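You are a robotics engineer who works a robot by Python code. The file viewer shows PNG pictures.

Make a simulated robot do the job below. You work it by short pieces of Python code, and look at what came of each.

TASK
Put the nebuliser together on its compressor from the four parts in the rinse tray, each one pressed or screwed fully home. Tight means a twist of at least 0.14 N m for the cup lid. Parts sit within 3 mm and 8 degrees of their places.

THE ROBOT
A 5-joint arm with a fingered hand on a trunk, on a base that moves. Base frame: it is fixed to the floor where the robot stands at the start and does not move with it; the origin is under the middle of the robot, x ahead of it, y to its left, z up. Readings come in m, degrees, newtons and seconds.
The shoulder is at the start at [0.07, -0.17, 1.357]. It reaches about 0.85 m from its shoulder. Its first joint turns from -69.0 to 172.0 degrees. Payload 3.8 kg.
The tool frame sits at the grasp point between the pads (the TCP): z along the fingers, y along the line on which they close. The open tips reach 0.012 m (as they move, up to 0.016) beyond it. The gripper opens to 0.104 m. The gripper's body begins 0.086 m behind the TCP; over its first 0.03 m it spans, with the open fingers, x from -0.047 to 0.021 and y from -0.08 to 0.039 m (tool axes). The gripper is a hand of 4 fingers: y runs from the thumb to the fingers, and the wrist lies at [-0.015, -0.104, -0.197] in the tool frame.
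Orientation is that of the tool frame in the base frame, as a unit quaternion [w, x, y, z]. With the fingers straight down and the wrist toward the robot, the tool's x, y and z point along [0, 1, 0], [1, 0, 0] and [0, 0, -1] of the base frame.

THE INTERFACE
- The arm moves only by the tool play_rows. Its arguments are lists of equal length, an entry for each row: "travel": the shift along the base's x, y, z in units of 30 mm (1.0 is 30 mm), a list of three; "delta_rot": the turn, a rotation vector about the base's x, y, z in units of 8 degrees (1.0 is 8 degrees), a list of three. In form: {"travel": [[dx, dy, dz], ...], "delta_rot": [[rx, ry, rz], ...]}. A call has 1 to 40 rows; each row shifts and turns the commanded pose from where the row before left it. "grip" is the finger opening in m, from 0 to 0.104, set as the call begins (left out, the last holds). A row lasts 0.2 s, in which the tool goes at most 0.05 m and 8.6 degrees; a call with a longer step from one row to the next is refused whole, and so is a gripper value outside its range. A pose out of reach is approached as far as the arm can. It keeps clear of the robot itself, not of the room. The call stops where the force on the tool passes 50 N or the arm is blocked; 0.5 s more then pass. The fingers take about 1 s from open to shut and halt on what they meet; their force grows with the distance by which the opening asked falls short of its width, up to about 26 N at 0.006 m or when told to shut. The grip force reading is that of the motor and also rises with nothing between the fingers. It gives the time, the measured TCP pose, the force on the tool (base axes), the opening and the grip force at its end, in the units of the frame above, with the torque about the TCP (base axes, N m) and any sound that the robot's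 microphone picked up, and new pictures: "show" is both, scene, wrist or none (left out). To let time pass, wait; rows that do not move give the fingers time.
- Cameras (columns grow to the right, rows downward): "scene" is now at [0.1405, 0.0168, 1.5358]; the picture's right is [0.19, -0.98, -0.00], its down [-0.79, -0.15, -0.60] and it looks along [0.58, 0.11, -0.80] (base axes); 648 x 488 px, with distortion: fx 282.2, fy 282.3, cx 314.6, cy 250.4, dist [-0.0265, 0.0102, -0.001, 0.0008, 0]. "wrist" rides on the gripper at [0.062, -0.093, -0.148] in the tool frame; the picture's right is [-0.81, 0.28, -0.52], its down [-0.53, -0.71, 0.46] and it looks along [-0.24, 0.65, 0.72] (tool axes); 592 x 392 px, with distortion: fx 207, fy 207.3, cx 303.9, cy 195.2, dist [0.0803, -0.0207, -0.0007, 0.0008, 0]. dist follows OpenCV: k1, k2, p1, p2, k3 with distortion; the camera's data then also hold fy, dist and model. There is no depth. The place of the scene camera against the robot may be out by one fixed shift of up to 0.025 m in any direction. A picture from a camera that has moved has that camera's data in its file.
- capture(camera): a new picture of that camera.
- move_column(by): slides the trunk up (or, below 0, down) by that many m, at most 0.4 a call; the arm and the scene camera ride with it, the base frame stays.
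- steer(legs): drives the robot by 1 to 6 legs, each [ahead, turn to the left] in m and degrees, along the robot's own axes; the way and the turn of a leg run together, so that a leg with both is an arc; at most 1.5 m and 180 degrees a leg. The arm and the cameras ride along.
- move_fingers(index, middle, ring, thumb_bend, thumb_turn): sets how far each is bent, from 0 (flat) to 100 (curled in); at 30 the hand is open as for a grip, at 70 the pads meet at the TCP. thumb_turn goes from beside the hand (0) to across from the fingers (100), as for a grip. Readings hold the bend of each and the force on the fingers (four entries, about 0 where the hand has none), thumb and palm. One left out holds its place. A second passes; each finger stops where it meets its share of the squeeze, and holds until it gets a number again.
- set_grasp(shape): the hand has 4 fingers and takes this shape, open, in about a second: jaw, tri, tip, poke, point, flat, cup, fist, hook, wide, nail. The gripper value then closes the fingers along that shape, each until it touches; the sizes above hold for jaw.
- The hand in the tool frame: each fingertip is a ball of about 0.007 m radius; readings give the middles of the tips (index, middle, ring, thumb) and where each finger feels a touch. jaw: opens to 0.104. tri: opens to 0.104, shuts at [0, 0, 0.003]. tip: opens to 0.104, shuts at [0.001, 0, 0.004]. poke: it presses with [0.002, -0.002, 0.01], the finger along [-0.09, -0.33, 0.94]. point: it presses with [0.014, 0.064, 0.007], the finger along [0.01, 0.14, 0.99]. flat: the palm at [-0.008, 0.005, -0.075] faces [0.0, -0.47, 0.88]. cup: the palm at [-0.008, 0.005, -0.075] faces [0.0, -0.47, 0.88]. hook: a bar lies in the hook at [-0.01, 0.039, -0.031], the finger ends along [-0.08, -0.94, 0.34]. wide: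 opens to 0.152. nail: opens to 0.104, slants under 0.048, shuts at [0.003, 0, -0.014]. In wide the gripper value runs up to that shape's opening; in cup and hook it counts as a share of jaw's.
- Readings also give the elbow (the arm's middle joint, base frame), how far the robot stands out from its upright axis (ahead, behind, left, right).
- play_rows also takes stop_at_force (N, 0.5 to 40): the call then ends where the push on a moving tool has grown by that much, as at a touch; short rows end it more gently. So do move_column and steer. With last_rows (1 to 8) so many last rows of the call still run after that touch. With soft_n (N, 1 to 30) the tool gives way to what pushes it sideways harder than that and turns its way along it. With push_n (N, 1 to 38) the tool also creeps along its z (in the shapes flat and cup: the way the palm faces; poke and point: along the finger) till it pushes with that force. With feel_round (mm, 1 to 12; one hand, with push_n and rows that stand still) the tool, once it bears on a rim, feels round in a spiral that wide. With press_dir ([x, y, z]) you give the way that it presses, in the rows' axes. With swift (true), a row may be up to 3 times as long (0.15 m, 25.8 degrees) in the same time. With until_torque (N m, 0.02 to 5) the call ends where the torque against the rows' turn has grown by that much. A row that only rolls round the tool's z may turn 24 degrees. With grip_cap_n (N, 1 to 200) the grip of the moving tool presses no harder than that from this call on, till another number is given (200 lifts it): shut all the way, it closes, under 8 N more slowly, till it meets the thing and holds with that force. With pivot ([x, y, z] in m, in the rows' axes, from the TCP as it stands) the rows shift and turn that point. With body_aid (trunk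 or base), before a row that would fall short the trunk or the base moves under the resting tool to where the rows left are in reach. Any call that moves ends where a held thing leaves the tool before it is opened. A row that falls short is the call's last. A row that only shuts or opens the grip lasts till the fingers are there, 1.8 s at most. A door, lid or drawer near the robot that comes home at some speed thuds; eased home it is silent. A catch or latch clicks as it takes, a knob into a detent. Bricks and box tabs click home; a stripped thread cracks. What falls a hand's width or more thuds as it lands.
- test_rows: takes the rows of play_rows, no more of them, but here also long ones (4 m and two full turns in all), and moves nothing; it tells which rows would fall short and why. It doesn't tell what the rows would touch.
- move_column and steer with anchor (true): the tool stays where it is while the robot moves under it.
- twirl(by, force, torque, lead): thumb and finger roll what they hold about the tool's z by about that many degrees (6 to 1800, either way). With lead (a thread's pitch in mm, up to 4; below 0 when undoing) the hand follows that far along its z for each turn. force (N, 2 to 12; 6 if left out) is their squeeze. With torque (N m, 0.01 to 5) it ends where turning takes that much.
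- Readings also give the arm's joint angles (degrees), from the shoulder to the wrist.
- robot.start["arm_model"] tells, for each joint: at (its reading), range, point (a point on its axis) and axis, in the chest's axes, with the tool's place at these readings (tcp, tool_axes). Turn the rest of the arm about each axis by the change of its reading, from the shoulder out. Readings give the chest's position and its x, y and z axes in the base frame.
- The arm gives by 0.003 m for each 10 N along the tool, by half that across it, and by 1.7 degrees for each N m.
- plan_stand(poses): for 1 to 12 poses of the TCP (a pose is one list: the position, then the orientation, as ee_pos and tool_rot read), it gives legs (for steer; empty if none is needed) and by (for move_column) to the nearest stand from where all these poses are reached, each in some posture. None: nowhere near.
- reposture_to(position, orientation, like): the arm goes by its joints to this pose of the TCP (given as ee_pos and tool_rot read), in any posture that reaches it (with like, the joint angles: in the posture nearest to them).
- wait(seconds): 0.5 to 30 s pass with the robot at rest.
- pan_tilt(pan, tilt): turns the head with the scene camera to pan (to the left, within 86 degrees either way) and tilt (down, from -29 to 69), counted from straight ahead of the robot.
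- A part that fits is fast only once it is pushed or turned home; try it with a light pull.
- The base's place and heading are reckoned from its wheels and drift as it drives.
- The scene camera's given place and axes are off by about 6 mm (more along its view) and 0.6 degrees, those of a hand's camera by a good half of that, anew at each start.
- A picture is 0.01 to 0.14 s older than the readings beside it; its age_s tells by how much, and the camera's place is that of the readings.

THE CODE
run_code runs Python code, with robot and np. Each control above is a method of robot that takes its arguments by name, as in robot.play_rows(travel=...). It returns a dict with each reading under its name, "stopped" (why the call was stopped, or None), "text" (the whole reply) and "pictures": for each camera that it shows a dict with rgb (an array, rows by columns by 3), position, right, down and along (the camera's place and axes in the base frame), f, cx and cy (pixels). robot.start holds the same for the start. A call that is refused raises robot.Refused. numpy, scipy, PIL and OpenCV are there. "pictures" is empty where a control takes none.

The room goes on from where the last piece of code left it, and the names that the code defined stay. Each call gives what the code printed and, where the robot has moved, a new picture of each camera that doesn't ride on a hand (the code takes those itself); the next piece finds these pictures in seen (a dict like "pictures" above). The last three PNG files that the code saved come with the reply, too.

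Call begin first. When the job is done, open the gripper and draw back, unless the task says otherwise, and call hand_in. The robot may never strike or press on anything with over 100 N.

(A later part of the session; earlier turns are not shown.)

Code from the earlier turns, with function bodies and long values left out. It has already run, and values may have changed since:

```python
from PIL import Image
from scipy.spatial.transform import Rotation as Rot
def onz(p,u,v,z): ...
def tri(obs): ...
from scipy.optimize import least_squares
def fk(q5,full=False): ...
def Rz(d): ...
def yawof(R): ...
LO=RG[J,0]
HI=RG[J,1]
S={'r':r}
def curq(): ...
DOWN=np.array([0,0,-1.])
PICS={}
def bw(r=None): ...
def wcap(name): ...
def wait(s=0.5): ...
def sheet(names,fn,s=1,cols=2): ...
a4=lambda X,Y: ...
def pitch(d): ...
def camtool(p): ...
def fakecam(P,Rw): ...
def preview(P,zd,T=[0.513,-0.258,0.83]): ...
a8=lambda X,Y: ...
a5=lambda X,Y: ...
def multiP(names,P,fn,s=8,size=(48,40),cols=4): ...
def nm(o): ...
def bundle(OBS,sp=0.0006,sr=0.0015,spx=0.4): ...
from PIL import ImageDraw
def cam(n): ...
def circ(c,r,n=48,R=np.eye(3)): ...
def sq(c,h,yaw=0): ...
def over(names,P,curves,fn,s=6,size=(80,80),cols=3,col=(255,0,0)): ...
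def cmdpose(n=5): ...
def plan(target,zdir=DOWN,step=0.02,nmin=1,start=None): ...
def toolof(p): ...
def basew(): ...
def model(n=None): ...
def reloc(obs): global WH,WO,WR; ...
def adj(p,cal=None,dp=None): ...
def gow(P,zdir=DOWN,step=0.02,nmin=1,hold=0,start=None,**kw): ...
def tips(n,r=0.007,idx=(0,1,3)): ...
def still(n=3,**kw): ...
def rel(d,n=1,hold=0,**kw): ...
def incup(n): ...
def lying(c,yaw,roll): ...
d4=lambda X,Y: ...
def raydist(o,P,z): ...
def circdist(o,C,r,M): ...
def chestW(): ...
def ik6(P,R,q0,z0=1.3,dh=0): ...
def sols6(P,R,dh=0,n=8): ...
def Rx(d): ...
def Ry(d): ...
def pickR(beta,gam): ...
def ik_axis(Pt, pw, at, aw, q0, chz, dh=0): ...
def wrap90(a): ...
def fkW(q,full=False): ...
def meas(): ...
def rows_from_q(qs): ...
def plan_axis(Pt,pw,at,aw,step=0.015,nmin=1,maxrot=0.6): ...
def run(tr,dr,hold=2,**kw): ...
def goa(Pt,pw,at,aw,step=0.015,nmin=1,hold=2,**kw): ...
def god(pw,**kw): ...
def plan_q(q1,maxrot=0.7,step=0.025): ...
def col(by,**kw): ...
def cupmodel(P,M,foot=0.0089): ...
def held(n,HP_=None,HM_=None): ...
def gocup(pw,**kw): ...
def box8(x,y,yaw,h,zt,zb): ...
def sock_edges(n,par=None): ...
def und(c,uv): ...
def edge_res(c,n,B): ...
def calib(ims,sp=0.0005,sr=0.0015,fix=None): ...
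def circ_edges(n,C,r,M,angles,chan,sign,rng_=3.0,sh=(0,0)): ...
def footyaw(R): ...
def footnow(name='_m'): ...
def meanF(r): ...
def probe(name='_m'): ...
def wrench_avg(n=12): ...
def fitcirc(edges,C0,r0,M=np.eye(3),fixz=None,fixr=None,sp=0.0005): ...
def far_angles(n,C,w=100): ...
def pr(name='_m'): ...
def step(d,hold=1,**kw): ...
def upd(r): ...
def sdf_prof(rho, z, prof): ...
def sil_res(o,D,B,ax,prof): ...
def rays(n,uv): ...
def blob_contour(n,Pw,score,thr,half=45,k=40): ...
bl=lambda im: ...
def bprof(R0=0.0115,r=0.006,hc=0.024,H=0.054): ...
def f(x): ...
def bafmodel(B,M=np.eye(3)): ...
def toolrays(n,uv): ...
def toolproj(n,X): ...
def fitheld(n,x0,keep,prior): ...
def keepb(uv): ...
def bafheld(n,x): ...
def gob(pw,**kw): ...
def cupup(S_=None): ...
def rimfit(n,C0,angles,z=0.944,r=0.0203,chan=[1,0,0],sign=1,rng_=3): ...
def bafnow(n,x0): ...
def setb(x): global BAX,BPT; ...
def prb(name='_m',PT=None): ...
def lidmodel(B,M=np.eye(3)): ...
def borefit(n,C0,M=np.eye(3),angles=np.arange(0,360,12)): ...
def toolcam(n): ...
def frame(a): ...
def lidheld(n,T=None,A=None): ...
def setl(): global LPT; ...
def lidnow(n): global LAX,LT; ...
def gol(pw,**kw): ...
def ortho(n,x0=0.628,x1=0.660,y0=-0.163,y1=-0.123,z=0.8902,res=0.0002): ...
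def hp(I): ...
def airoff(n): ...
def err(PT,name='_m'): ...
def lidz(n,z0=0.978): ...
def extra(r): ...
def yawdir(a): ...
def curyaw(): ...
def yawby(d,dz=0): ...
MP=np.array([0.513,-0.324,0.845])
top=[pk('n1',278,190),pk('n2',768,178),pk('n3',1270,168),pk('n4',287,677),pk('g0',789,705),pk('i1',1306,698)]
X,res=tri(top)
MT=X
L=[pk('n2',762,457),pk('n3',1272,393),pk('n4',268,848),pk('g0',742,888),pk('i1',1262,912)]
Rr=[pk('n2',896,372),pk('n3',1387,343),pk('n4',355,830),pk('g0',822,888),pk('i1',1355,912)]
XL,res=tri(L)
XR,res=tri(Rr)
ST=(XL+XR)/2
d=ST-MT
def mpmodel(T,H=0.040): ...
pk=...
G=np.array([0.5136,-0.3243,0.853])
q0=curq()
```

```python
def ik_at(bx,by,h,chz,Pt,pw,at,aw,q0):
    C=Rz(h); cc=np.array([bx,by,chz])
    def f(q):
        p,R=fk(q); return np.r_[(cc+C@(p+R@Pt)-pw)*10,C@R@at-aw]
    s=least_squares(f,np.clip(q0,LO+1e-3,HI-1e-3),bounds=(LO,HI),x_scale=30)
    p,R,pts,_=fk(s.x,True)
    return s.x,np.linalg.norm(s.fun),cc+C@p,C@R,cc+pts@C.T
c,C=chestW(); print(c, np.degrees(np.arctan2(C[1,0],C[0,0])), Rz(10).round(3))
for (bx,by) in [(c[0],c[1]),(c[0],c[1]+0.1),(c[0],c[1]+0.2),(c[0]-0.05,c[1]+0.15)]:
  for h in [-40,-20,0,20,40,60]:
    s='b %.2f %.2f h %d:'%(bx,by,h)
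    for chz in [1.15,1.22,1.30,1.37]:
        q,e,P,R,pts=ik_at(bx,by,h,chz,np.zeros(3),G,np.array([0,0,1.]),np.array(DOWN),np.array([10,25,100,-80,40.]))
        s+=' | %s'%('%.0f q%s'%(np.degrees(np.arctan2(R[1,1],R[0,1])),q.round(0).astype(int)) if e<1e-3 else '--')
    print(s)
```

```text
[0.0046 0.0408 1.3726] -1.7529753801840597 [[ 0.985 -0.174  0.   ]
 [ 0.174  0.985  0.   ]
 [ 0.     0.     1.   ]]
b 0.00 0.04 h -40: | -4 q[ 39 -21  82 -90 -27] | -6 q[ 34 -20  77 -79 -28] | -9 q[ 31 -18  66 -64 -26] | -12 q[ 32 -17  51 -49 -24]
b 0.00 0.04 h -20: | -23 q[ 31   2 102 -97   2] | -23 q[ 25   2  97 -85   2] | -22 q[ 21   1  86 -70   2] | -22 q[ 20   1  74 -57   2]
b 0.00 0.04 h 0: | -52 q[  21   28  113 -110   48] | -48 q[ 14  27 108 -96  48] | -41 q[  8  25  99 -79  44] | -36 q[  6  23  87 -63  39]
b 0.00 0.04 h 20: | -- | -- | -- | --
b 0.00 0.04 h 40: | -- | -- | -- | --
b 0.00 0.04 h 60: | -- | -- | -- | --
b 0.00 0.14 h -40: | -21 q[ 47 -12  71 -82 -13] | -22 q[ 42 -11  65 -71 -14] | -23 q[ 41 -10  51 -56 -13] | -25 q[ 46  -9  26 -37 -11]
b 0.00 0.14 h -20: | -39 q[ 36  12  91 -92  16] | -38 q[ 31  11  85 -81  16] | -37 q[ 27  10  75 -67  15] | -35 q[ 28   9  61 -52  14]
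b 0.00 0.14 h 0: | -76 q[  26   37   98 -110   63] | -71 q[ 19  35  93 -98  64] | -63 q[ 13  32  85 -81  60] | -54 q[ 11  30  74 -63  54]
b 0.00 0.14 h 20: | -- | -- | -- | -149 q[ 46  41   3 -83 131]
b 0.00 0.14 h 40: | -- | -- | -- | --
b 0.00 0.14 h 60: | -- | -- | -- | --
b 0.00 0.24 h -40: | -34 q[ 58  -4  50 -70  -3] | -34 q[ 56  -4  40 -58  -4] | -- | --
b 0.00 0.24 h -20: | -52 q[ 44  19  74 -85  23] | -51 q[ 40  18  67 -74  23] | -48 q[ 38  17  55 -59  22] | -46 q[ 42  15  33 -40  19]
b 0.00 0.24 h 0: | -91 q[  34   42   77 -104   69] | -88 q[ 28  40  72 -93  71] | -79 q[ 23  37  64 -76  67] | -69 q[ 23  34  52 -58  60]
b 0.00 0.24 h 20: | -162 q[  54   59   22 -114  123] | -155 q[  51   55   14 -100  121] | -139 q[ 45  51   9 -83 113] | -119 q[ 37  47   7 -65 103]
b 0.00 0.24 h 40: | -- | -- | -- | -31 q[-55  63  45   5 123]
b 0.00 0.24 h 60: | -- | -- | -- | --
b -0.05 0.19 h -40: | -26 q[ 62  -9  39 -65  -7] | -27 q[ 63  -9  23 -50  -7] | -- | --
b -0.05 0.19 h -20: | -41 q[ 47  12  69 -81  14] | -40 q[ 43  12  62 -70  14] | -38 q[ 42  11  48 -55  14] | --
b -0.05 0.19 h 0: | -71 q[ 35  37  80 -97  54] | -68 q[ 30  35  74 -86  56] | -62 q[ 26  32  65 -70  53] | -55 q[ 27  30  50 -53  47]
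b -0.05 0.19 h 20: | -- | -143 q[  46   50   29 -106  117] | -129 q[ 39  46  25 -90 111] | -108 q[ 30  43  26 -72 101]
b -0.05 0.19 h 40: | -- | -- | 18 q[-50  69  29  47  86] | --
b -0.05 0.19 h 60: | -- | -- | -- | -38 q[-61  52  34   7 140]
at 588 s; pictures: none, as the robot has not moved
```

```python
bx,by=c[0],c[1]
for h in [3,6,8,10,12,14]:
    s='h %d:'%(h)
    for chz in [1.20,1.25,1.30,1.37]:
        q,e,P,R,pts=ik_at(bx,by,h,chz,np.zeros(3),G,np.array([0,0,1.]),np.array(DOWN),np.array([10,25,100,-80,40.]))
        s+=' | %s'%('%.0f q%s'%(np.degrees(np.arctan2(R[1,1],R[0,1])),q.round(0).astype(int)) if e<1e-3 else '--')
    print(s)
    s='   up 10cm:'
    for chz in [1.20,1.25,1.30,1.37]:
        q,e,P,R,pts=ik_at(bx,by,h,chz,np.zeros(3),G+[0,0,0.08],np.array([0,0,1.]),np.array(DOWN),np.array([10,25,100,-80,40.]))
        s+=' | %s'%('%.0f q%s'%(np.degrees(np.arctan2(R[1,1],R[0,1])),q.round(0).astype(int)) if e<1e-3 else '--')
    print(s)
    s='   cup:'
    for chz in [1.30,1.37,1.45]:
        q,e,P,R,pts=ik_at(bx,by,h,chz,np.zeros(3),np.array([0.6725,-0.1434,0.99]),np.array([0,0,1.]),np.array(DOWN),np.array([30,10,80,-80,20.]))
        s+=' | %s'%('%.0f q%s'%(np.degrees(np.arctan2(R[1,1],R[0,1])),q.round(0).astype(int)) if e<1e-3 else '--')
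    print(s)
```

```text
h 3: | -56 q[  14   31  110 -104   57] | -51 q[  9  30 106 -93  55] | -46 q[  5  29 100 -81  52] | -39 q[  3  26  89 -65  46]
   up 10cm: | -- | -58 q[  17   32  112 -110   57] | -54 q[  12   31  109 -100   56] | -47 q[  6  29 101 -84  53]
   cup: | -8 q[ 38   7  86 -88   9] | -7 q[ 33   6  80 -76   9] | -6 q[ 31   6  68 -62   8]
h 6: | -64 q[  13   34  110 -109   67] | -58 q[  8  33 106 -97  65] | -51 q[  3  32 101 -85  61] | -42 q[  1  29  90 -67  54]
   up 10cm: | -- | -67 q[  17   35  111 -115   67] | -62 q[  11   34  108 -104   66] | -53 q[  4  32 102 -87  62]
   cup: | -11 q[ 36  10  89 -89  14] | -10 q[ 31  10  82 -78  14] | -9 q[ 29   9  71 -63  13]
h 8: | -71 q[  13   36  109 -112   74] | -64 q[   7   35  106 -101   72] | -56 q[  2  34 101 -87  67] | -44 q[ -1  31  90 -68  59]
   up 10cm: | -- | -- | -69 q[  10   36  108 -108   73] | -58 q[  3  34 102 -90  68]
   cup: | -14 q[ 35  13  90 -90  17] | -12 q[ 30  12  84 -79  18] | -10 q[ 27  11  72 -64  17]
h 10: | -- | -72 q[   7   37  104 -105   79] | -62 q[  2  35 100 -91  74] | -48 q[ -3  33  91 -70  65]
   up 10cm: | -- | -- | -77 q[  11   37  106 -113   81] | -64 q[  3  36 101 -94  75]
   cup: | -16 q[ 34  15  92 -92  21] | -15 q[ 29  15  85 -80  21] | -12 q[ 26  13  74 -65  20]
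h 12: | -- | -82 q[   8   37  102 -111   88] | -69 q[  2  37  99 -95  82] | -51 q[ -4  35  91 -72  71]
   up 10cm: | -- | -- | -- | -72 q[  3  37 100 -99  84]
   cup: | -19 q[ 33  18  93 -93  25] | -17 q[ 28  17  87 -81  25] | -14 q[ 24  16  76 -66  24]
h 14: | -- | -- | -81 q[   3   37   97 -102   92] | -57 q[ -5  36  91 -76  77]
   up 10cm: | -- | -- | -- | -85 q[   5   37   97 -106   94]
   cup: | -22 q[ 32  20  94 -94  30] | -19 q[ 26  19  88 -82  30] | -16 q[ 23  18  77 -67  28]
at 588 s; pictures: none, as the robot has not moved
```

```python
r=god([0.45,-0.30,0.97],hold=2,step=0.02)
r=upd(robot.steer(legs=[[0,12.3]])); bw(r); print(basew())
wait(0.5); wcap('p0')
c,C=chestW(); print(c,np.degrees(np.arctan2(C[1,0],C[0,0])))
sheet(['p0'],'o.png',s=1.5,cols=1)
```

```text
t 591.1 W [ 0.4485 -0.2975  0.971 ] z [ 0.     0.006 -1.   ] yaw -41.8 F [0.4 0.2 0.1] T [ 0.   -0.03  0.  ] w 0.0947 ff [0.1, 0.0, 0.0, 0.0, 0.1, 0.1] q [  0.8  25.4 118.3 -91.6  46.1] chz 1.3726 stop None
   >> mean force: [0.04, 0.02, 0.16]
t 592.5 W [ 0.5127 -0.1952  0.9708] z [-0.003  0.003 -1.   ] yaw -29.5 F [ 0.5 -0.7  0.9] T [ 0.    0.02 -0.01] w 0.0947 ff [0.0, 0.0, 0.1, 0.0, 0.2, 0.1] q [  0.8  25.5 118.1 -91.4  46.1] chz 1.3735 stop None
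[ 0.0027  0.0386 10.8124]
[0.0049 0.0394 1.3735] 10.516312652172239
at 593 s; pictures: scene, o.png
```

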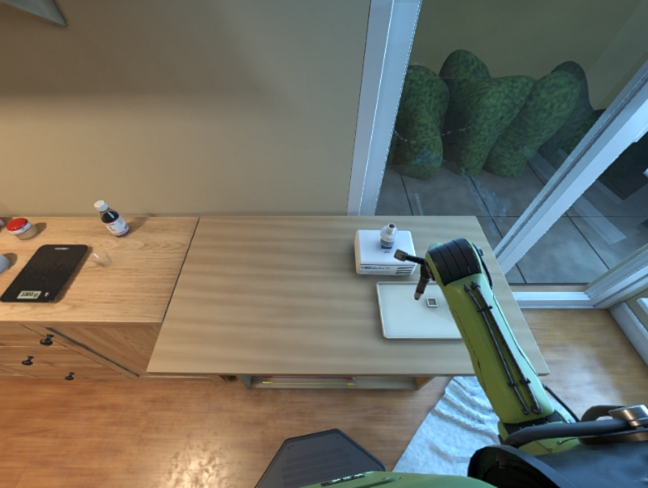

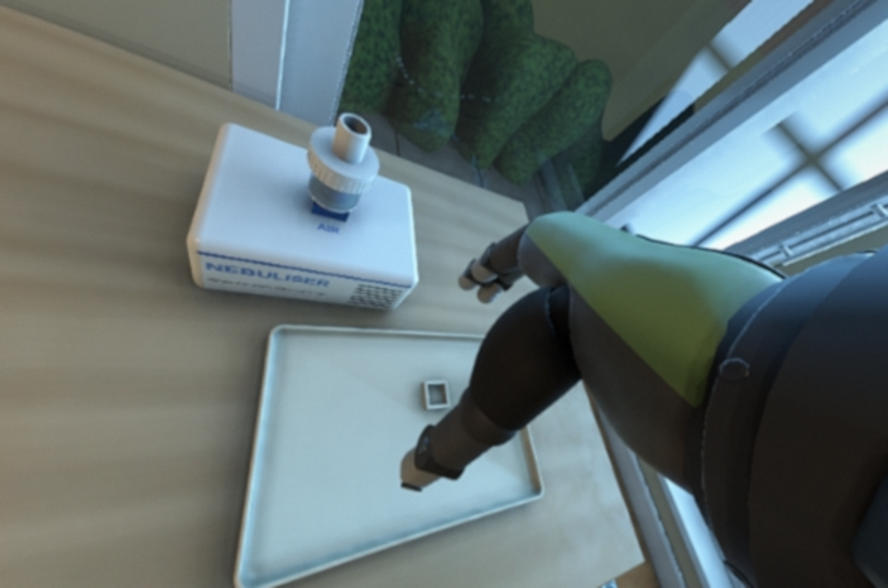

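```python
print(airoff('p0'))
tr,dr,qs=plan_axis([0,0,0],[0.5136,-0.3243,0.978],[0,0,1],DOWN,step=0.012)
print(len(tr),qs[-1].round(1)); P,R=fkW(qs[-1]); print(P,yawof(R))
r=run(tr,dr,2,grip=0.056)
r=col(-0.07)
wait(0.5); wcap('p1')
sheet(['p1'],'o.png',s=2,cols=1)
```

```text
(array([0.0014, 0.0008]), np.float32(0.9122086))
12 [   7.3   36.8  104.3 -106.4   80.8]
[ 0.5152 -0.3239  0.979 ] -73.4182704360818
t 598.7 W [ 0.5149 -0.3237  0.9788] z [-0.004 -0.    -1.   ] yaw -73.8 F [0.3 0.1 1.5] T [ 0.03 -0.01 -0.01] w 0.0553 ff [0.0, 0.1, 0.1, 0.0, 0.1, 0.0] q [   7.5   36.7  104.1 -106.6   80.8] chz 1.3735 stop None
   >> mean force: [-0.09, -0.27, -0.3]
t 600.1 W [ 0.5141 -0.3237  0.9105] z [-0.002 -0.    -1.   ] yaw -73.5 F [0.2 0.6 0.2] T [ 0.04  0.01 -0.01] w 0.0553 ff [0.0, 0.0, 0.2, 0.0, 0.0, 0.0] q [   7.5   36.8  104.2 -106.7   80.7] chz 1.3032 stop None
at 601 s; pictures: scene, o.png
```

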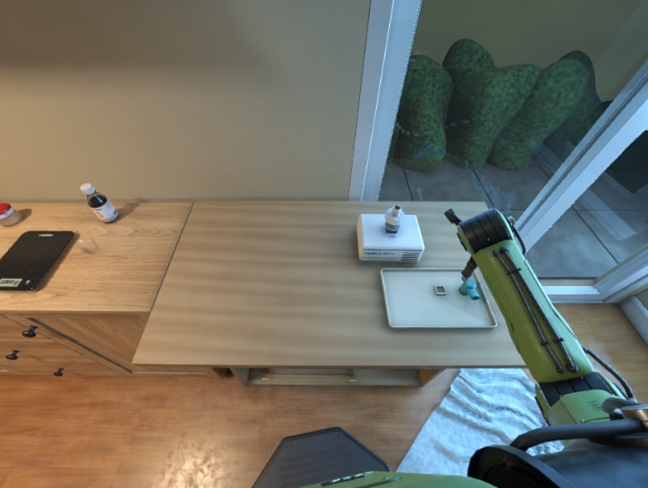

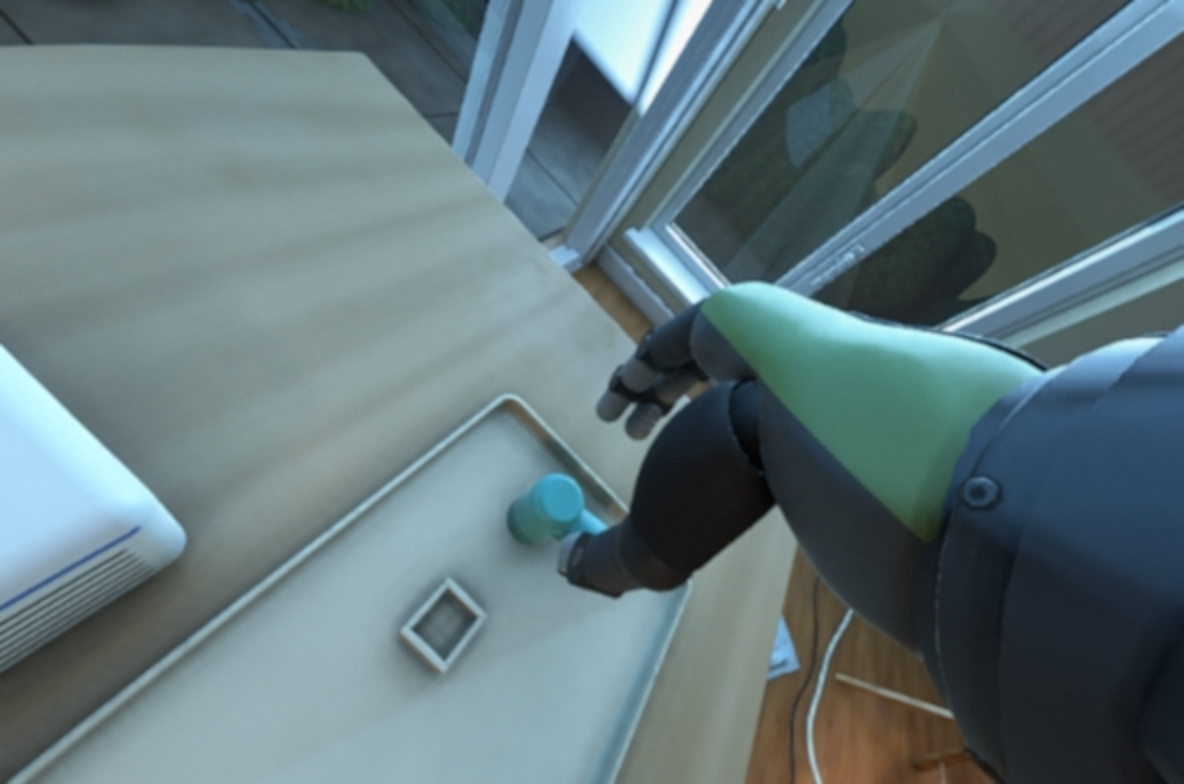

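```python
r=col(-0.025)
wait(0.5); wcap('p2')
MT=np.array([0.5136,-0.3243,0.8655])
def mpmodel(T,H=0.0415,M=np.eye(3)):
    z=M[:,2]
    return [circ(T,0.0105,32,M),circ(T-z*0.003,0.014,32,M),circ(T-z*H,0.014,32,M)]
pk=over(['p1','p2'],MT-[0,0,0.01],lambda n:mpmodel(MT)+tips(n),'o.png',s=8,size=(100,100),cols=2)
print(S['r']['fingertips'], meas()[0])
```

```text
t 601.6 W [ 0.515  -0.3241  0.8845] z [-0.002 -0.    -1.   ] yaw -73.5 F [0.5 1.1 0.3] T [ 0.    0.02 -0.02] w 0.0553 ff [0.1, 0.1, 0.0, 0.1, 0.0, 0.1] q [   7.5   36.8  104.1 -106.6   80.7] chz 1.2783 stop None
[[0.008, 0.0344, 0.0041], [-0.0085, 0.0346, 0.004], [-0.0249, -0.0076, -0.0557], [0.0003, -0.035, 0.003]] [ 0.515  -0.3243  0.8838]
at 602 s; pictures: scene, o.png
```

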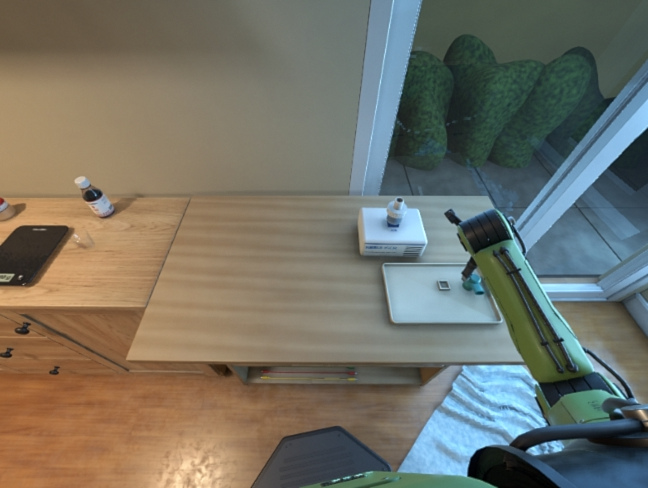

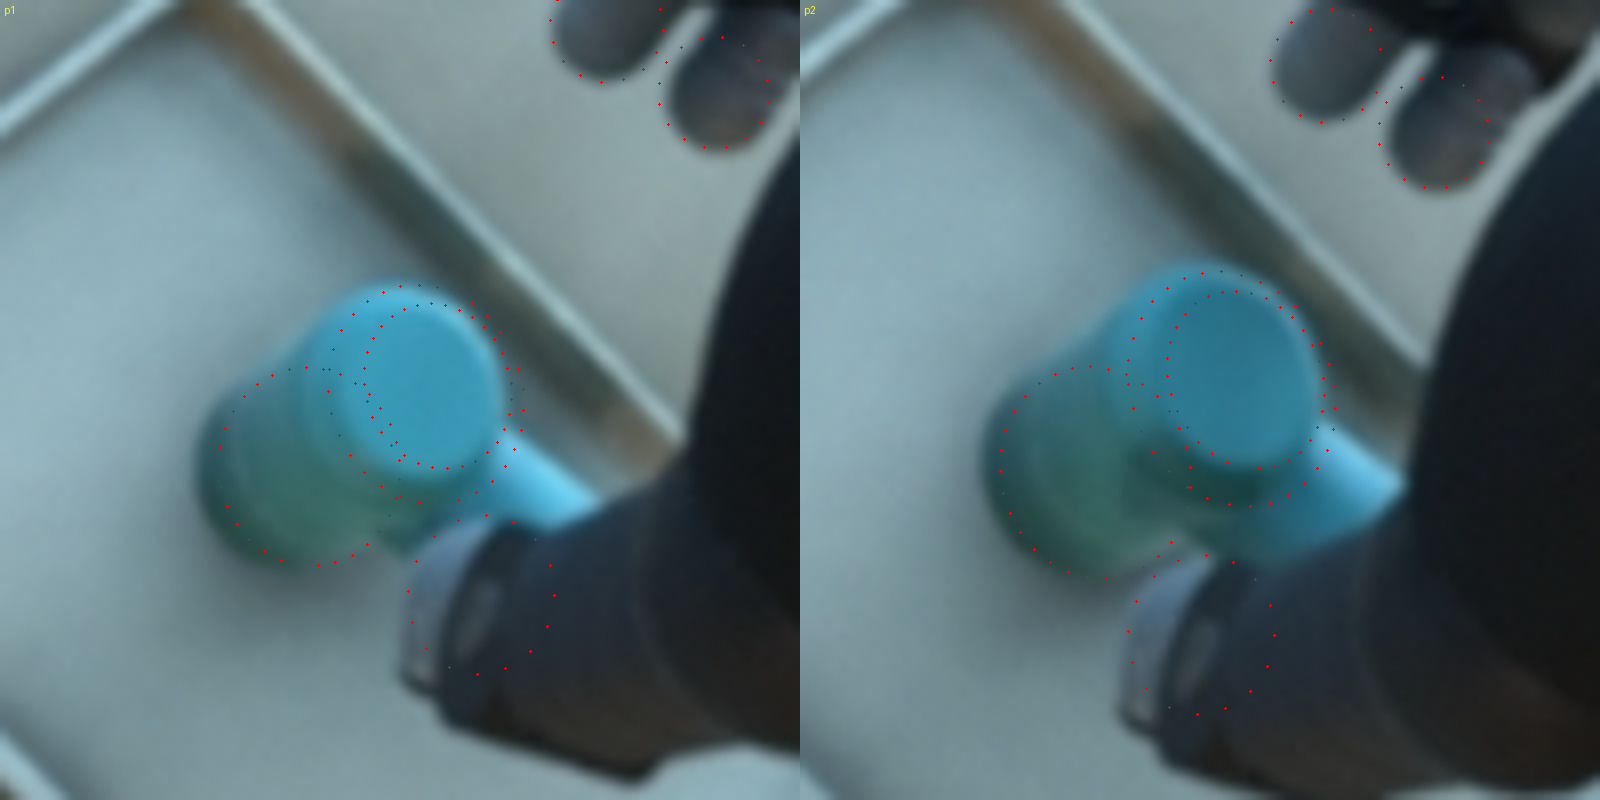

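```python
for n,(X,Y) in [('p1',(416,388)),('p2',(1227,374))]:
    c_,u,v=pk(n,X,Y); T=onz(c_,u,v,0.8655); P,R=toolof(PICS[n]); print(n,T.round(4),'minus tcp',((T-P)*1000).round(1),'tool',((R.T@(T-P))*1000).round(1))
```

```text
p1 [ 0.5157 -0.3216  0.8655] minus tcp [  1.2   1.4 -42.4] tool [ 1.6 -1.  42.4]
p2 [ 0.5158 -0.3226  0.8655] minus tcp [  0.8   1.6 -18.3] tool [ 1.3 -1.3 18.3]
at 602 s; pictures: none, as the robot has not moved
```

```python
P,R=meas()
r=god(P+[0.001,0.0012,0],hold=2,nmin=2)
wait(0.5); P,R=meas(); print(P)
r=col(0.856-P[2],stop_at_force=3)
F=pr('p3')
pk=over(['p2','p3'],MT-[0,0,0.01],lambda n:mpmodel(MT+[0.002,0.002,0])+tips(n),'o.png',s=7,size=(110,110),cols=2)
```

```text
t 602.9 W [ 0.5157 -0.3228  0.8839] z [-0.002 -0.    -1.   ] yaw -72.5 F [-0.6 -0.5  0.2] T [-0.02  0.01 -0.04] w 0.0553 ff [0.0, 0.0, 0.0, 0.0, 0.1, 0.1] q [   7.4   36.7  104.3 -106.1   79.9] chz 1.2783 stop None
   >> mean force: [-0.37, -0.05, 0.0]
[ 0.5155 -0.3228  0.8826]
t 605.8 W [ 0.5155 -0.3228  0.8567] z [-0.002  0.002 -1.   ] yaw -72.5 F [ 0.4  0.6 -1. ] T [-0.01 -0.01 -0.03] w 0.0553 ff [0.1, 0.1, 0.0, 0.0, 0.1, 0.0] q [   7.4   36.7  104.2 -106.    80. ] chz 1.2535 stop None
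tcp [ 0.5154 -0.3226  0.856 ] F [ 0.16 -0.09  0.19] T [-0.01  0.04 -0.01] ff [0.0, 0.0, 0.1, 0.0, 0.0, 0.1] w 0.0553 None []
at 606 s; pictures: scene, o.png
```

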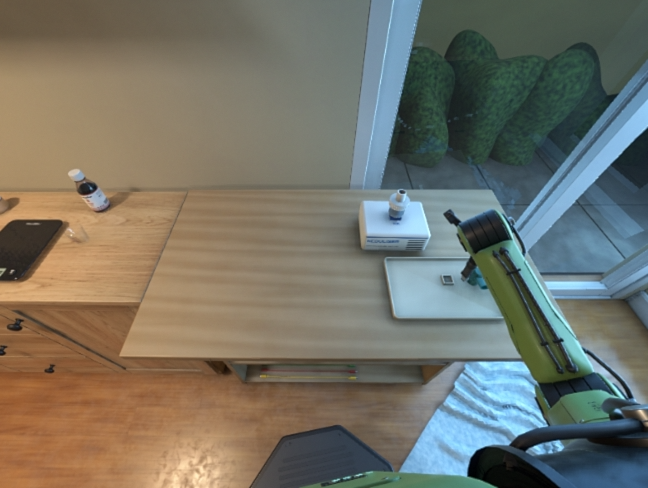

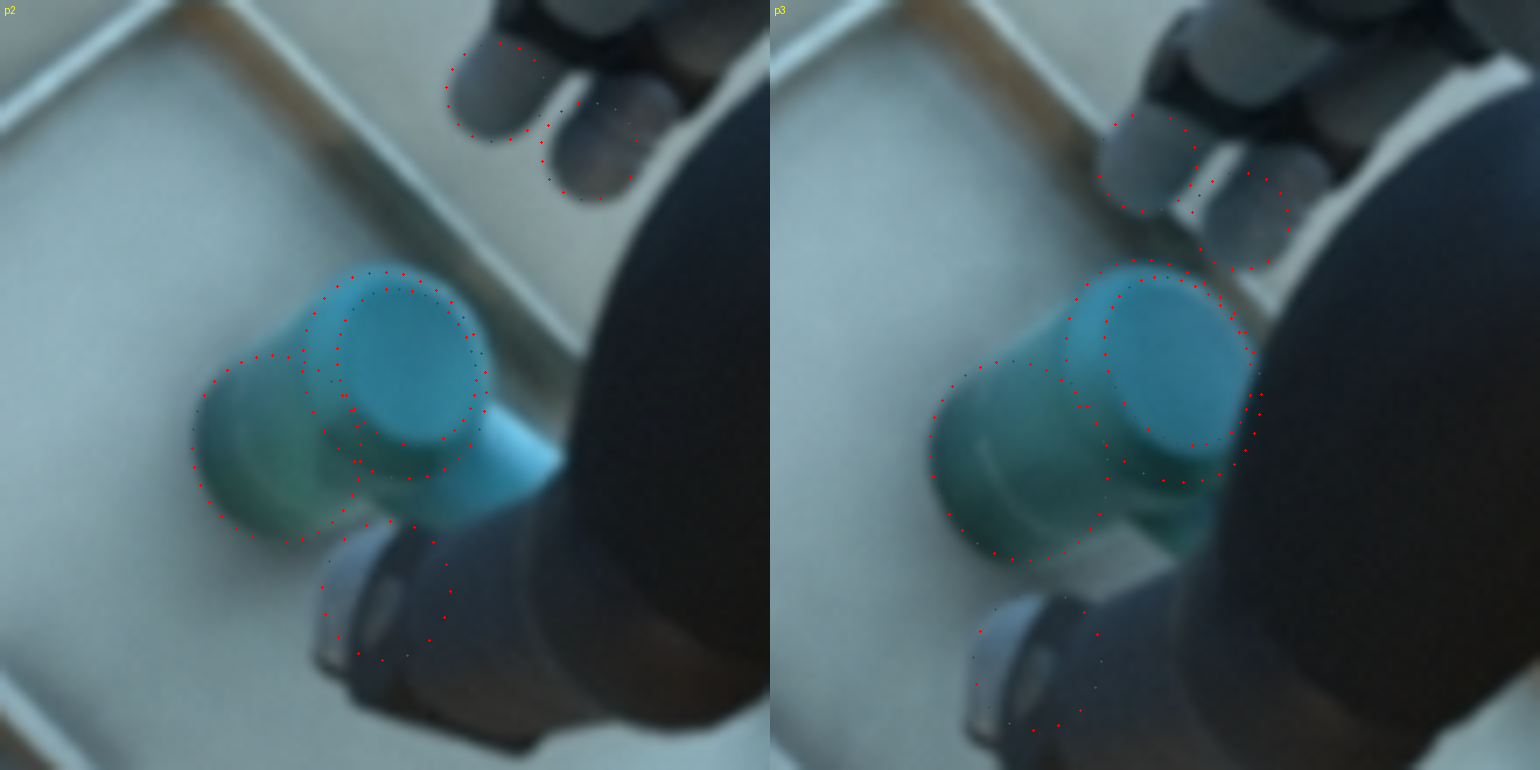

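```python
r=still(12,grip=0.0,grip_cap_n=5); extra(r)
F=pr('p4')
pk=over(['p3','p4'],MT-[0,0,0.01],lambda n:mpmodel(MT+[0.002,0.002,0])+tips(n),'o.png',s=7,size=(110,110),cols=2)
```

```text
t 610.2 W [ 0.5155 -0.3231  0.8566] z [-0.002 -0.    -1.   ] yaw -72.5 F [-0.2 -0.4 -0.1] T [-0.04  0.03  0.02] w 0.0239 ff [2.5, 2.5, 0.1, 0.1, 4.3, 0.0] q [   7.4   36.7  104.2 -106.    80. ] chz 1.2535 stop None
   >> mean force: [0.16, -0.25, -0.04]
   >> touch: [[0.0063, 0.0114, 0.0045], [-0.0067, 0.0118, 0.0042], -, [-0.0002, -0.0156, 0.0036]]
   >> mean force: [0.16, -0.25, -0.04]
   >> wrist_torque: [-0.05, 0.02, 0.02]
   >> fingertips: [[0.008, 0.0162, 0.004], [-0.0097, 0.0167, 0.0031], [-0.0247, -0.0054, -0.0644], [-0.0003, -0.0209, 0.0032]]
   >> touch: [[0.0063, 0.0114, 0.0045], [-0.0067, 0.0118, 0.0042], -, [-0.0002, -0.0156, 0.0036]]
tcp [ 0.5155 -0.3227  0.856 ] F [-0.12 -0.35 -0.44] T [-0.03  0.02 -0.01] ff [2.5, 2.4, 0.0, 0.0, 4.4, 0.0] w 0.0239 [[0.007, 0.0116, 0.0043], [-0.0054, 0.0126, 0.0048], None, [0.0002, -0.016, 0.0032]] []
at 611 s; pictures: scene, o.png
```

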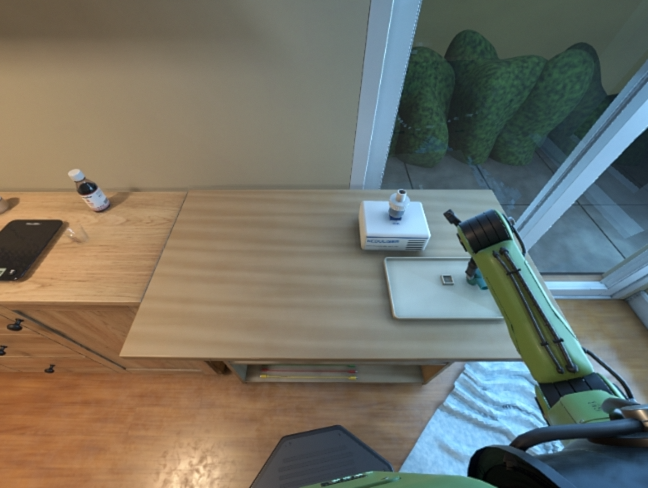

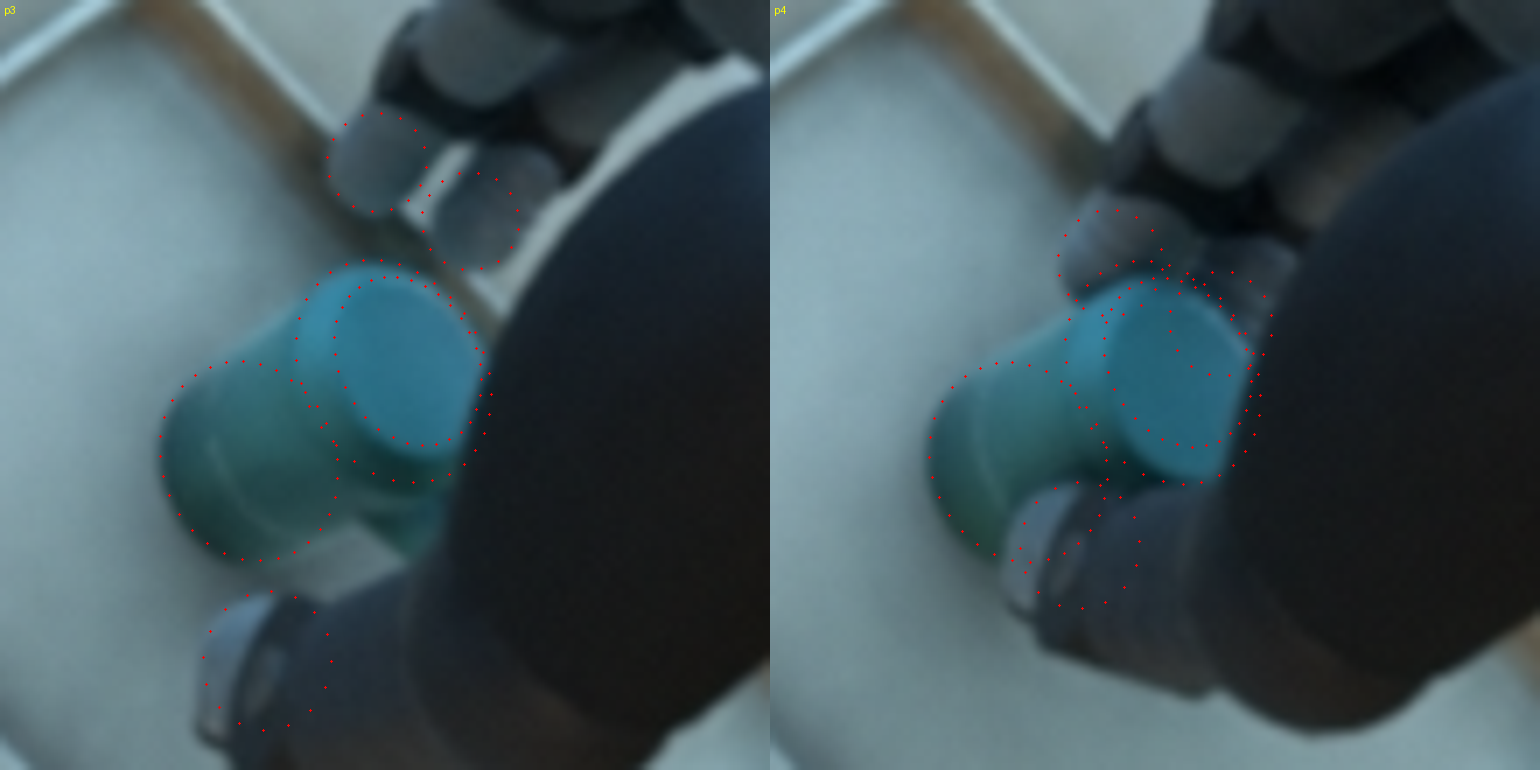

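```python
r=col(0.015)
F=pr('p5')
pk=over(['p4','p5'],np.array([MT-[0,0,0.01],MT+[0,0,0.005]]),[],'o.png',s=9,size=(84,84),cols=2)
```

```text
t 611.7 W [ 0.5158 -0.3241  0.8721] z [-0.002 -0.    -1.   ] yaw -72.5 F [-0.1 -1.  -0.1] T [-0.01  0.01 -0.01] w 0.0238 ff [2.4, 2.4, 0.0, 0.0, 4.5, 0.1] q [   7.4   36.7  104.2 -106.1   79.9] chz 1.2664 stop None
   >> touch: [[0.0078, 0.0111, 0.0044], [-0.0056, 0.0121, 0.0043], -, [-0.0001, -0.0149, 0.003]]
tcp [ 0.5174 -0.3236  0.872 ] F [ 0.03 -0.38 -0.18] T [ 0.02 -0.02  0.  ] ff [2.3, 2.4, 0.1, 0.0, 4.4, 0.0] w 0.0238 [[0.0072, 0.0107, 0.0031], [-0.0067, 0.0121, 0.0044], None, [-0.0001, -0.0154, 0.0036]] []
at 612 s; pictures: scene, o.png
```

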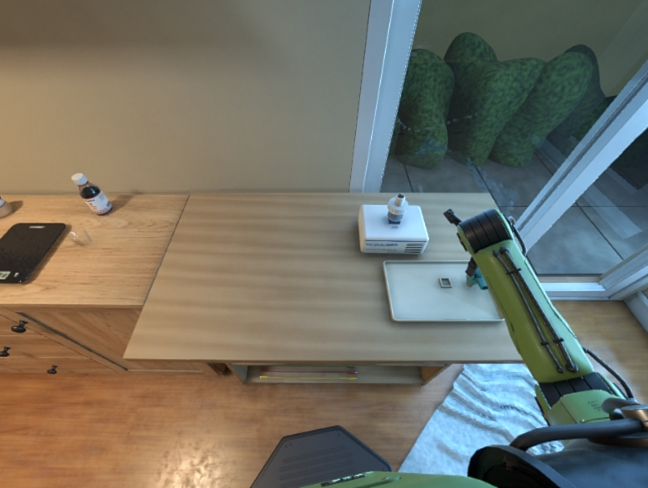

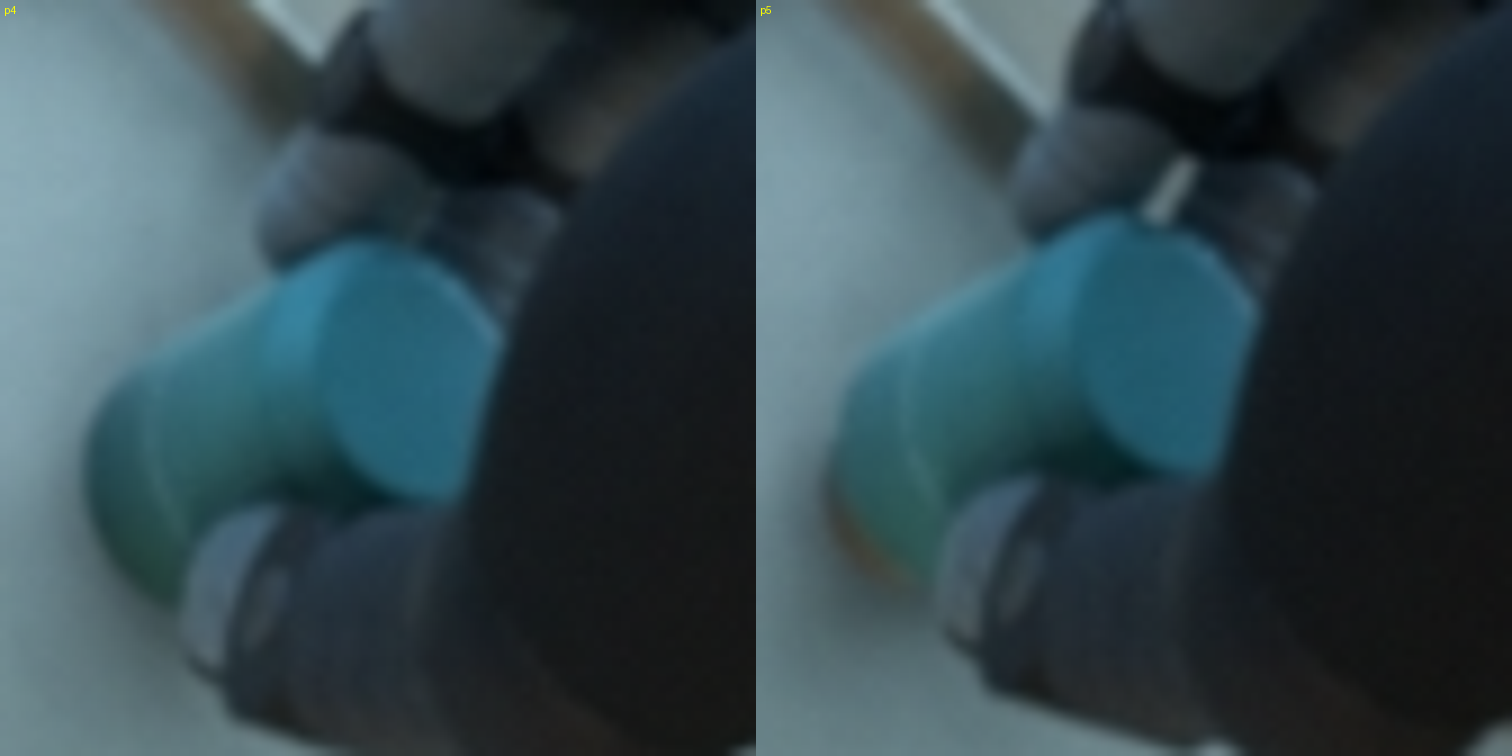

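```python
r=col(0.04)
F=pr('p6')
r=col(0.065)
F=pr('p7')
P6=toolof(PICS['p6'])[0];P7=toolof(PICS['p7'])[0]
pk=over(['p6','p7'],np.array([P6-[0,0,0.03],P7-[0,0,0.03]]),[],'o.png',s=6,size=(130,130),cols=2)
```

```text
t 613.3 W [ 0.5165 -0.3233  0.9113] z [-0.002 -0.    -1.   ] yaw -72.7 F [-0.2 -0.8 -0.1] T [-0.02  0.   -0.01] w 0.0238 ff [2.4, 2.4, 0.1, 0.0, 4.5, 0.0] q [   7.6   36.7  104.6 -106.6   79.8] chz 1.3045 stop None
   >> touch: [[0.0074, 0.0107, 0.0036], [-0.0064, 0.0117, 0.0034], -, [0.0002, -0.015, 0.0029]]
tcp [ 0.5168 -0.3227  0.912 ] F [-0.28 -0.1  -0.15] T [0.   0.01 0.03] ff [2.3, 2.4, 0.1, 0.0, 4.5, 0.0] w 0.0238 [[0.0069, 0.0109, 0.0038], [-0.0065, 0.0121, 0.0037], None, [-0.0002, -0.0148, 0.0029]] []
t 615.2 W [ 0.5157 -0.3224  0.976 ] z [-0.002 -0.    -1.   ] yaw -72.5 F [0.3 0.3 0.8] T [ 0.04 -0.01 -0.05] w 0.0227 ff [2.0, 2.3, 0.0, 0.0, 4.2, 0.0] q [   7.3   36.7  104.3 -106.1   80. ] chz 1.371 stop None
   >> touch: [[0.0065, 0.0107, 0.0042], [-0.0063, 0.0117, 0.004], -, [0.0001, -0.0148, 0.0033]]
tcp [ 0.5157 -0.3229  0.9759] F [ 0.42  0.32 -0.28] T [-0.   -0.02 -0.02] ff [2.0, 2.4, 0.0, 0.0, 4.2, 0.0] w 0.0227 [[0.0062, 0.0112, 0.0043], [-0.0056, 0.0129, 0.004], None, [-0.0002, -0.0153, 0.0031]] []
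at 616 s; pictures: scene, o.png
```

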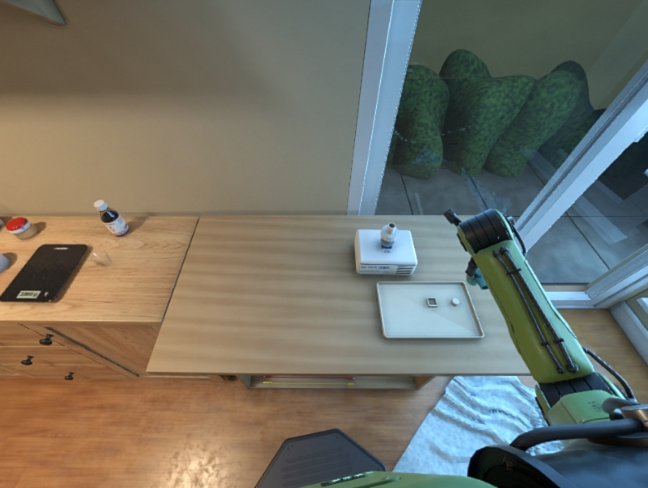

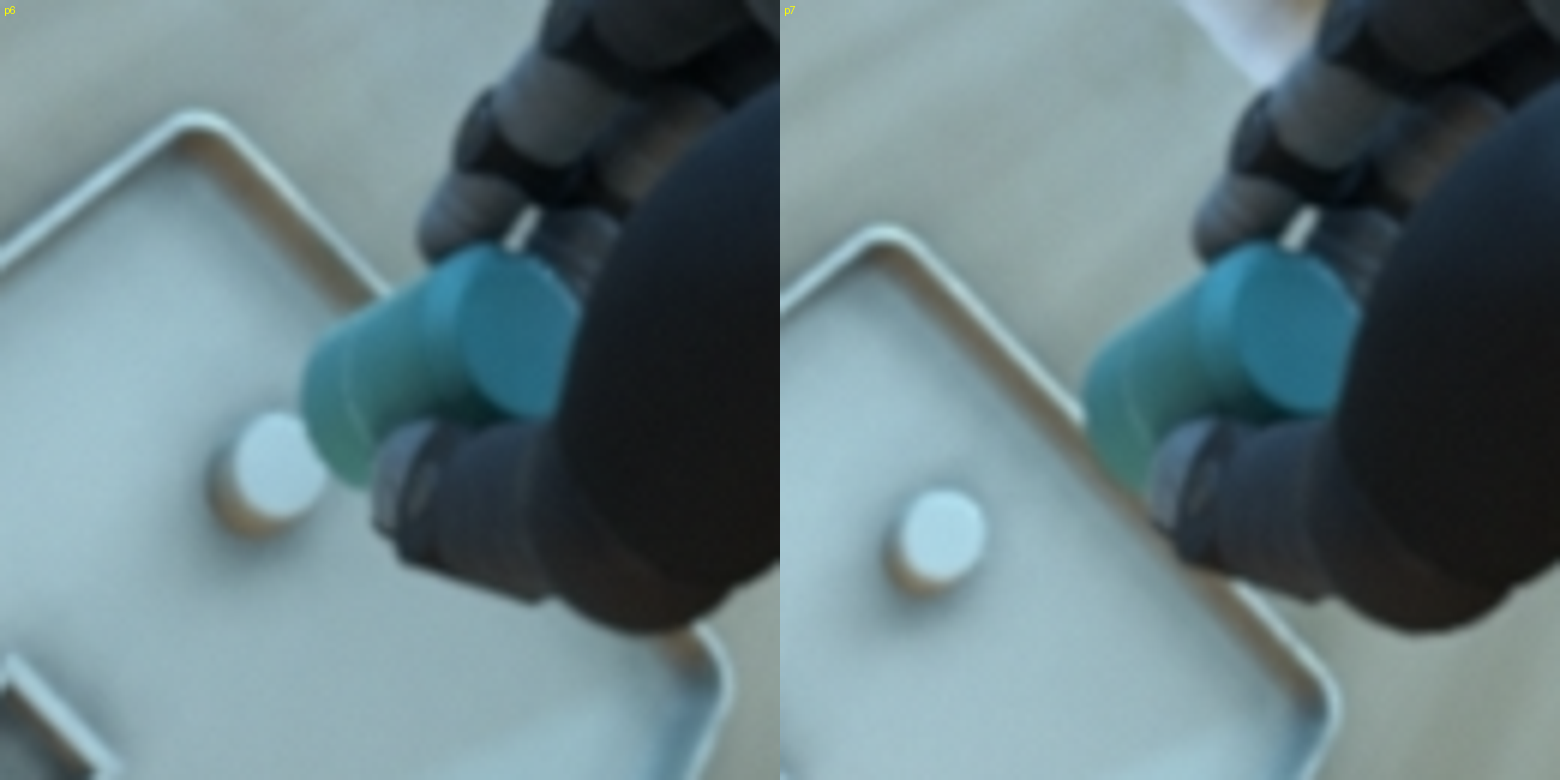

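```python
def rotz_to(ax):
    ax=np.array(ax)/np.linalg.norm(ax); v=np.cross([0,0,1],ax); s=np.linalg.norm(v)
    return np.eye(3) if s<1e-9 else Rot.from_rotvec(v/s*np.arctan2(s,ax[2])).as_matrix()
def tcrop(n,fn=None,s=12,box=(255,200,335,290),curves=()):
    im=Image.fromarray(PICS[n]['rgb']).crop(box).resize(((box[2]-box[0])*s,(box[3]-box[1])*s),Image.BICUBIC); d=ImageDraw.Draw(im)
    for cv,colr in curves:
        for x,y in (np.array(cv)+0.5-box[:2])*s: d.ellipse([x-1.5,y-1.5,x+1.5,y+1.5],fill=colr)
    d.text((4,4),n,fill=(255,255,0))
    if fn: im.save(fn)
    return np.array(im)
def mpt(n,B,up,R_=0.014,H=0.0415):
    # B bottom centre (tool), up = unit axis toward top (tool)
    M=rotz_to(-up)
    return [(toolproj(n,circ(B,R_,40,M)),(255,0,0)),(toolproj(n,circ(B+up*(H-0.003),R_,40,M)),(255,255,0)),(toolproj(n,circ(B+up*H,0.0105,40,M)),(255,0,0))]
P,R=toolof(PICS['p3']); B3=R.T@(np.array([0.5154,-0.3223,0.824])-P); up3=R.T@[0,0,1]; print(B3,up3)
print(toolproj('p7',[0,0,0.01]))
B0=np.array([0,-0.001,0.032]); up0=np.array([0,0,-1.])
a=tcrop('p3',box=(245,205,325,290),s=9,curves=mpt('p3',B3,up3)); b=tcrop('p6',box=(245,205,325,290),s=9,curves=mpt('p6',B0,up0))
Image.fromarray(np.hstack([a,b])).save('o.png')
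```

```text
[ 0.0001 -0.0002  0.032 ] [-0.0029 -0.0009 -1.    ]
[[297.8633 238.941 ]]
at 616 s; pictures: o.png
```

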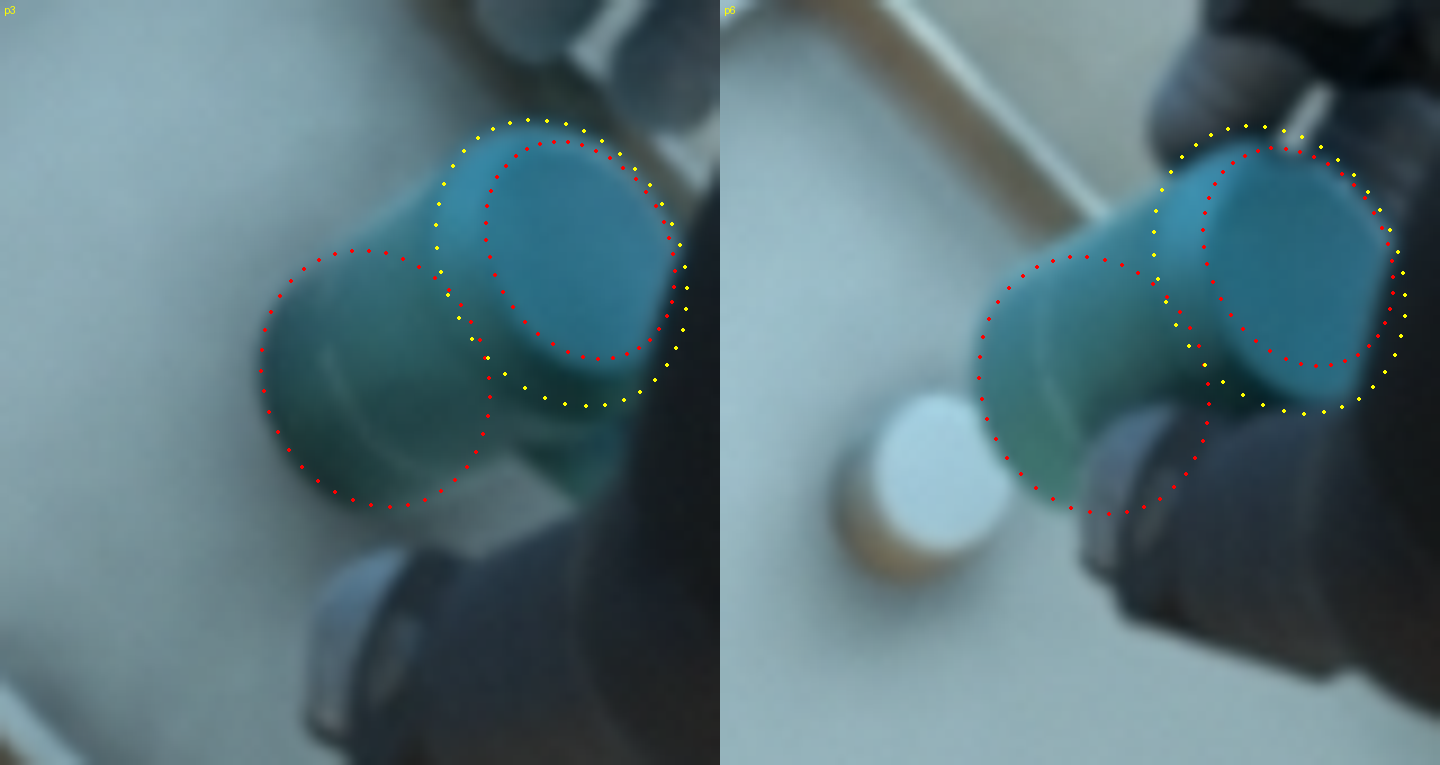

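```python
MB=np.array([0.0,-0.0004,0.032]); MUP=np.array([-0.008,-0.055,-1.]); MUP/=np.linalg.norm(MUP)
r=god([0.53,-0.27,0.99],hold=1,step=0.012)
r=god([0.58,-0.20,1.04],hold=1,step=0.012)
r=goa(MB,[0.6725,-0.1434,1.0],MUP,[0,0,1],step=0.012,hold=2)
e,F,z=err(MB,'q0')
a=tcrop('q0',box=(245,205,325,290),s=10,curves=mpt('q0',MB,MUP),fn='o.png')
sheet(['q0'],'o2.png',s=2,cols=1)
```

```text
t 617.0 W [ 0.529  -0.2712  0.9896] z [ 0.005 -0.003 -1.   ] yaw -52.2 F [-0.2 -0.6  0.5] T [-0.   -0.02 -0.02] w 0.0227 ff [2.0, 2.2, 0.0, 0.0, 4.2, 0.0] q [   6.8   33.2  111.3 -100.7   63.9] chz 1.371 stop None
   >> touch: [[0.0072, 0.0106, 0.0045], [-0.0056, 0.0125, 0.0037], -, [-0.0003, -0.015, 0.0033]]
t 619.4 W [ 0.579  -0.1992  1.0409] z [-0.001  0.002 -1.   ] yaw -32.5 F [-0.1 -0.7 -1. ] T [-0.05 -0.01 -0.03] w 0.022 ff [2.3, 2.6, 0.1, 0.1, 4.6, 0.0] q [  18.3   24.5  111.1 -101.6   41.1] chz 1.371 stop None
   >> touch: [[0.0066, 0.0106, 0.0042], [-0.0056, 0.0117, 0.0039], -, [-0.0002, -0.0144, 0.0028]]
t 622.0 W [ 0.675  -0.1459  1.034 ] z [-0.051  0.008 -0.999] yaw -16.9 F [ 0.4  0.  -0.5] T [-0.01  0.01 -0.01] w 0.0229 ff [2.5, 2.5, 0.0, 0.0, 4.6, 0.1] q [ 34.1  15.3  86.3 -89.5  22.3] chz 1.371 stop None
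   >> mean force: [0.11, 0.28, -0.21]
   >> touch: [[0.007, 0.0104, 0.0038], [-0.0064, 0.0121, 0.0043], -, [-0.0003, -0.0146, 0.0019]]
z 1.0003 err mm [-0.6 -2.4] match 0.94 F [-0.3   0.09 -0.09] T [ 0.03 -0.02 -0.01] ff [2.5, 2.4, 0.0, 0.0, 4.5, 0.1] w 0.0229
at 623 s; pictures: scene, o.png, o2.png
```

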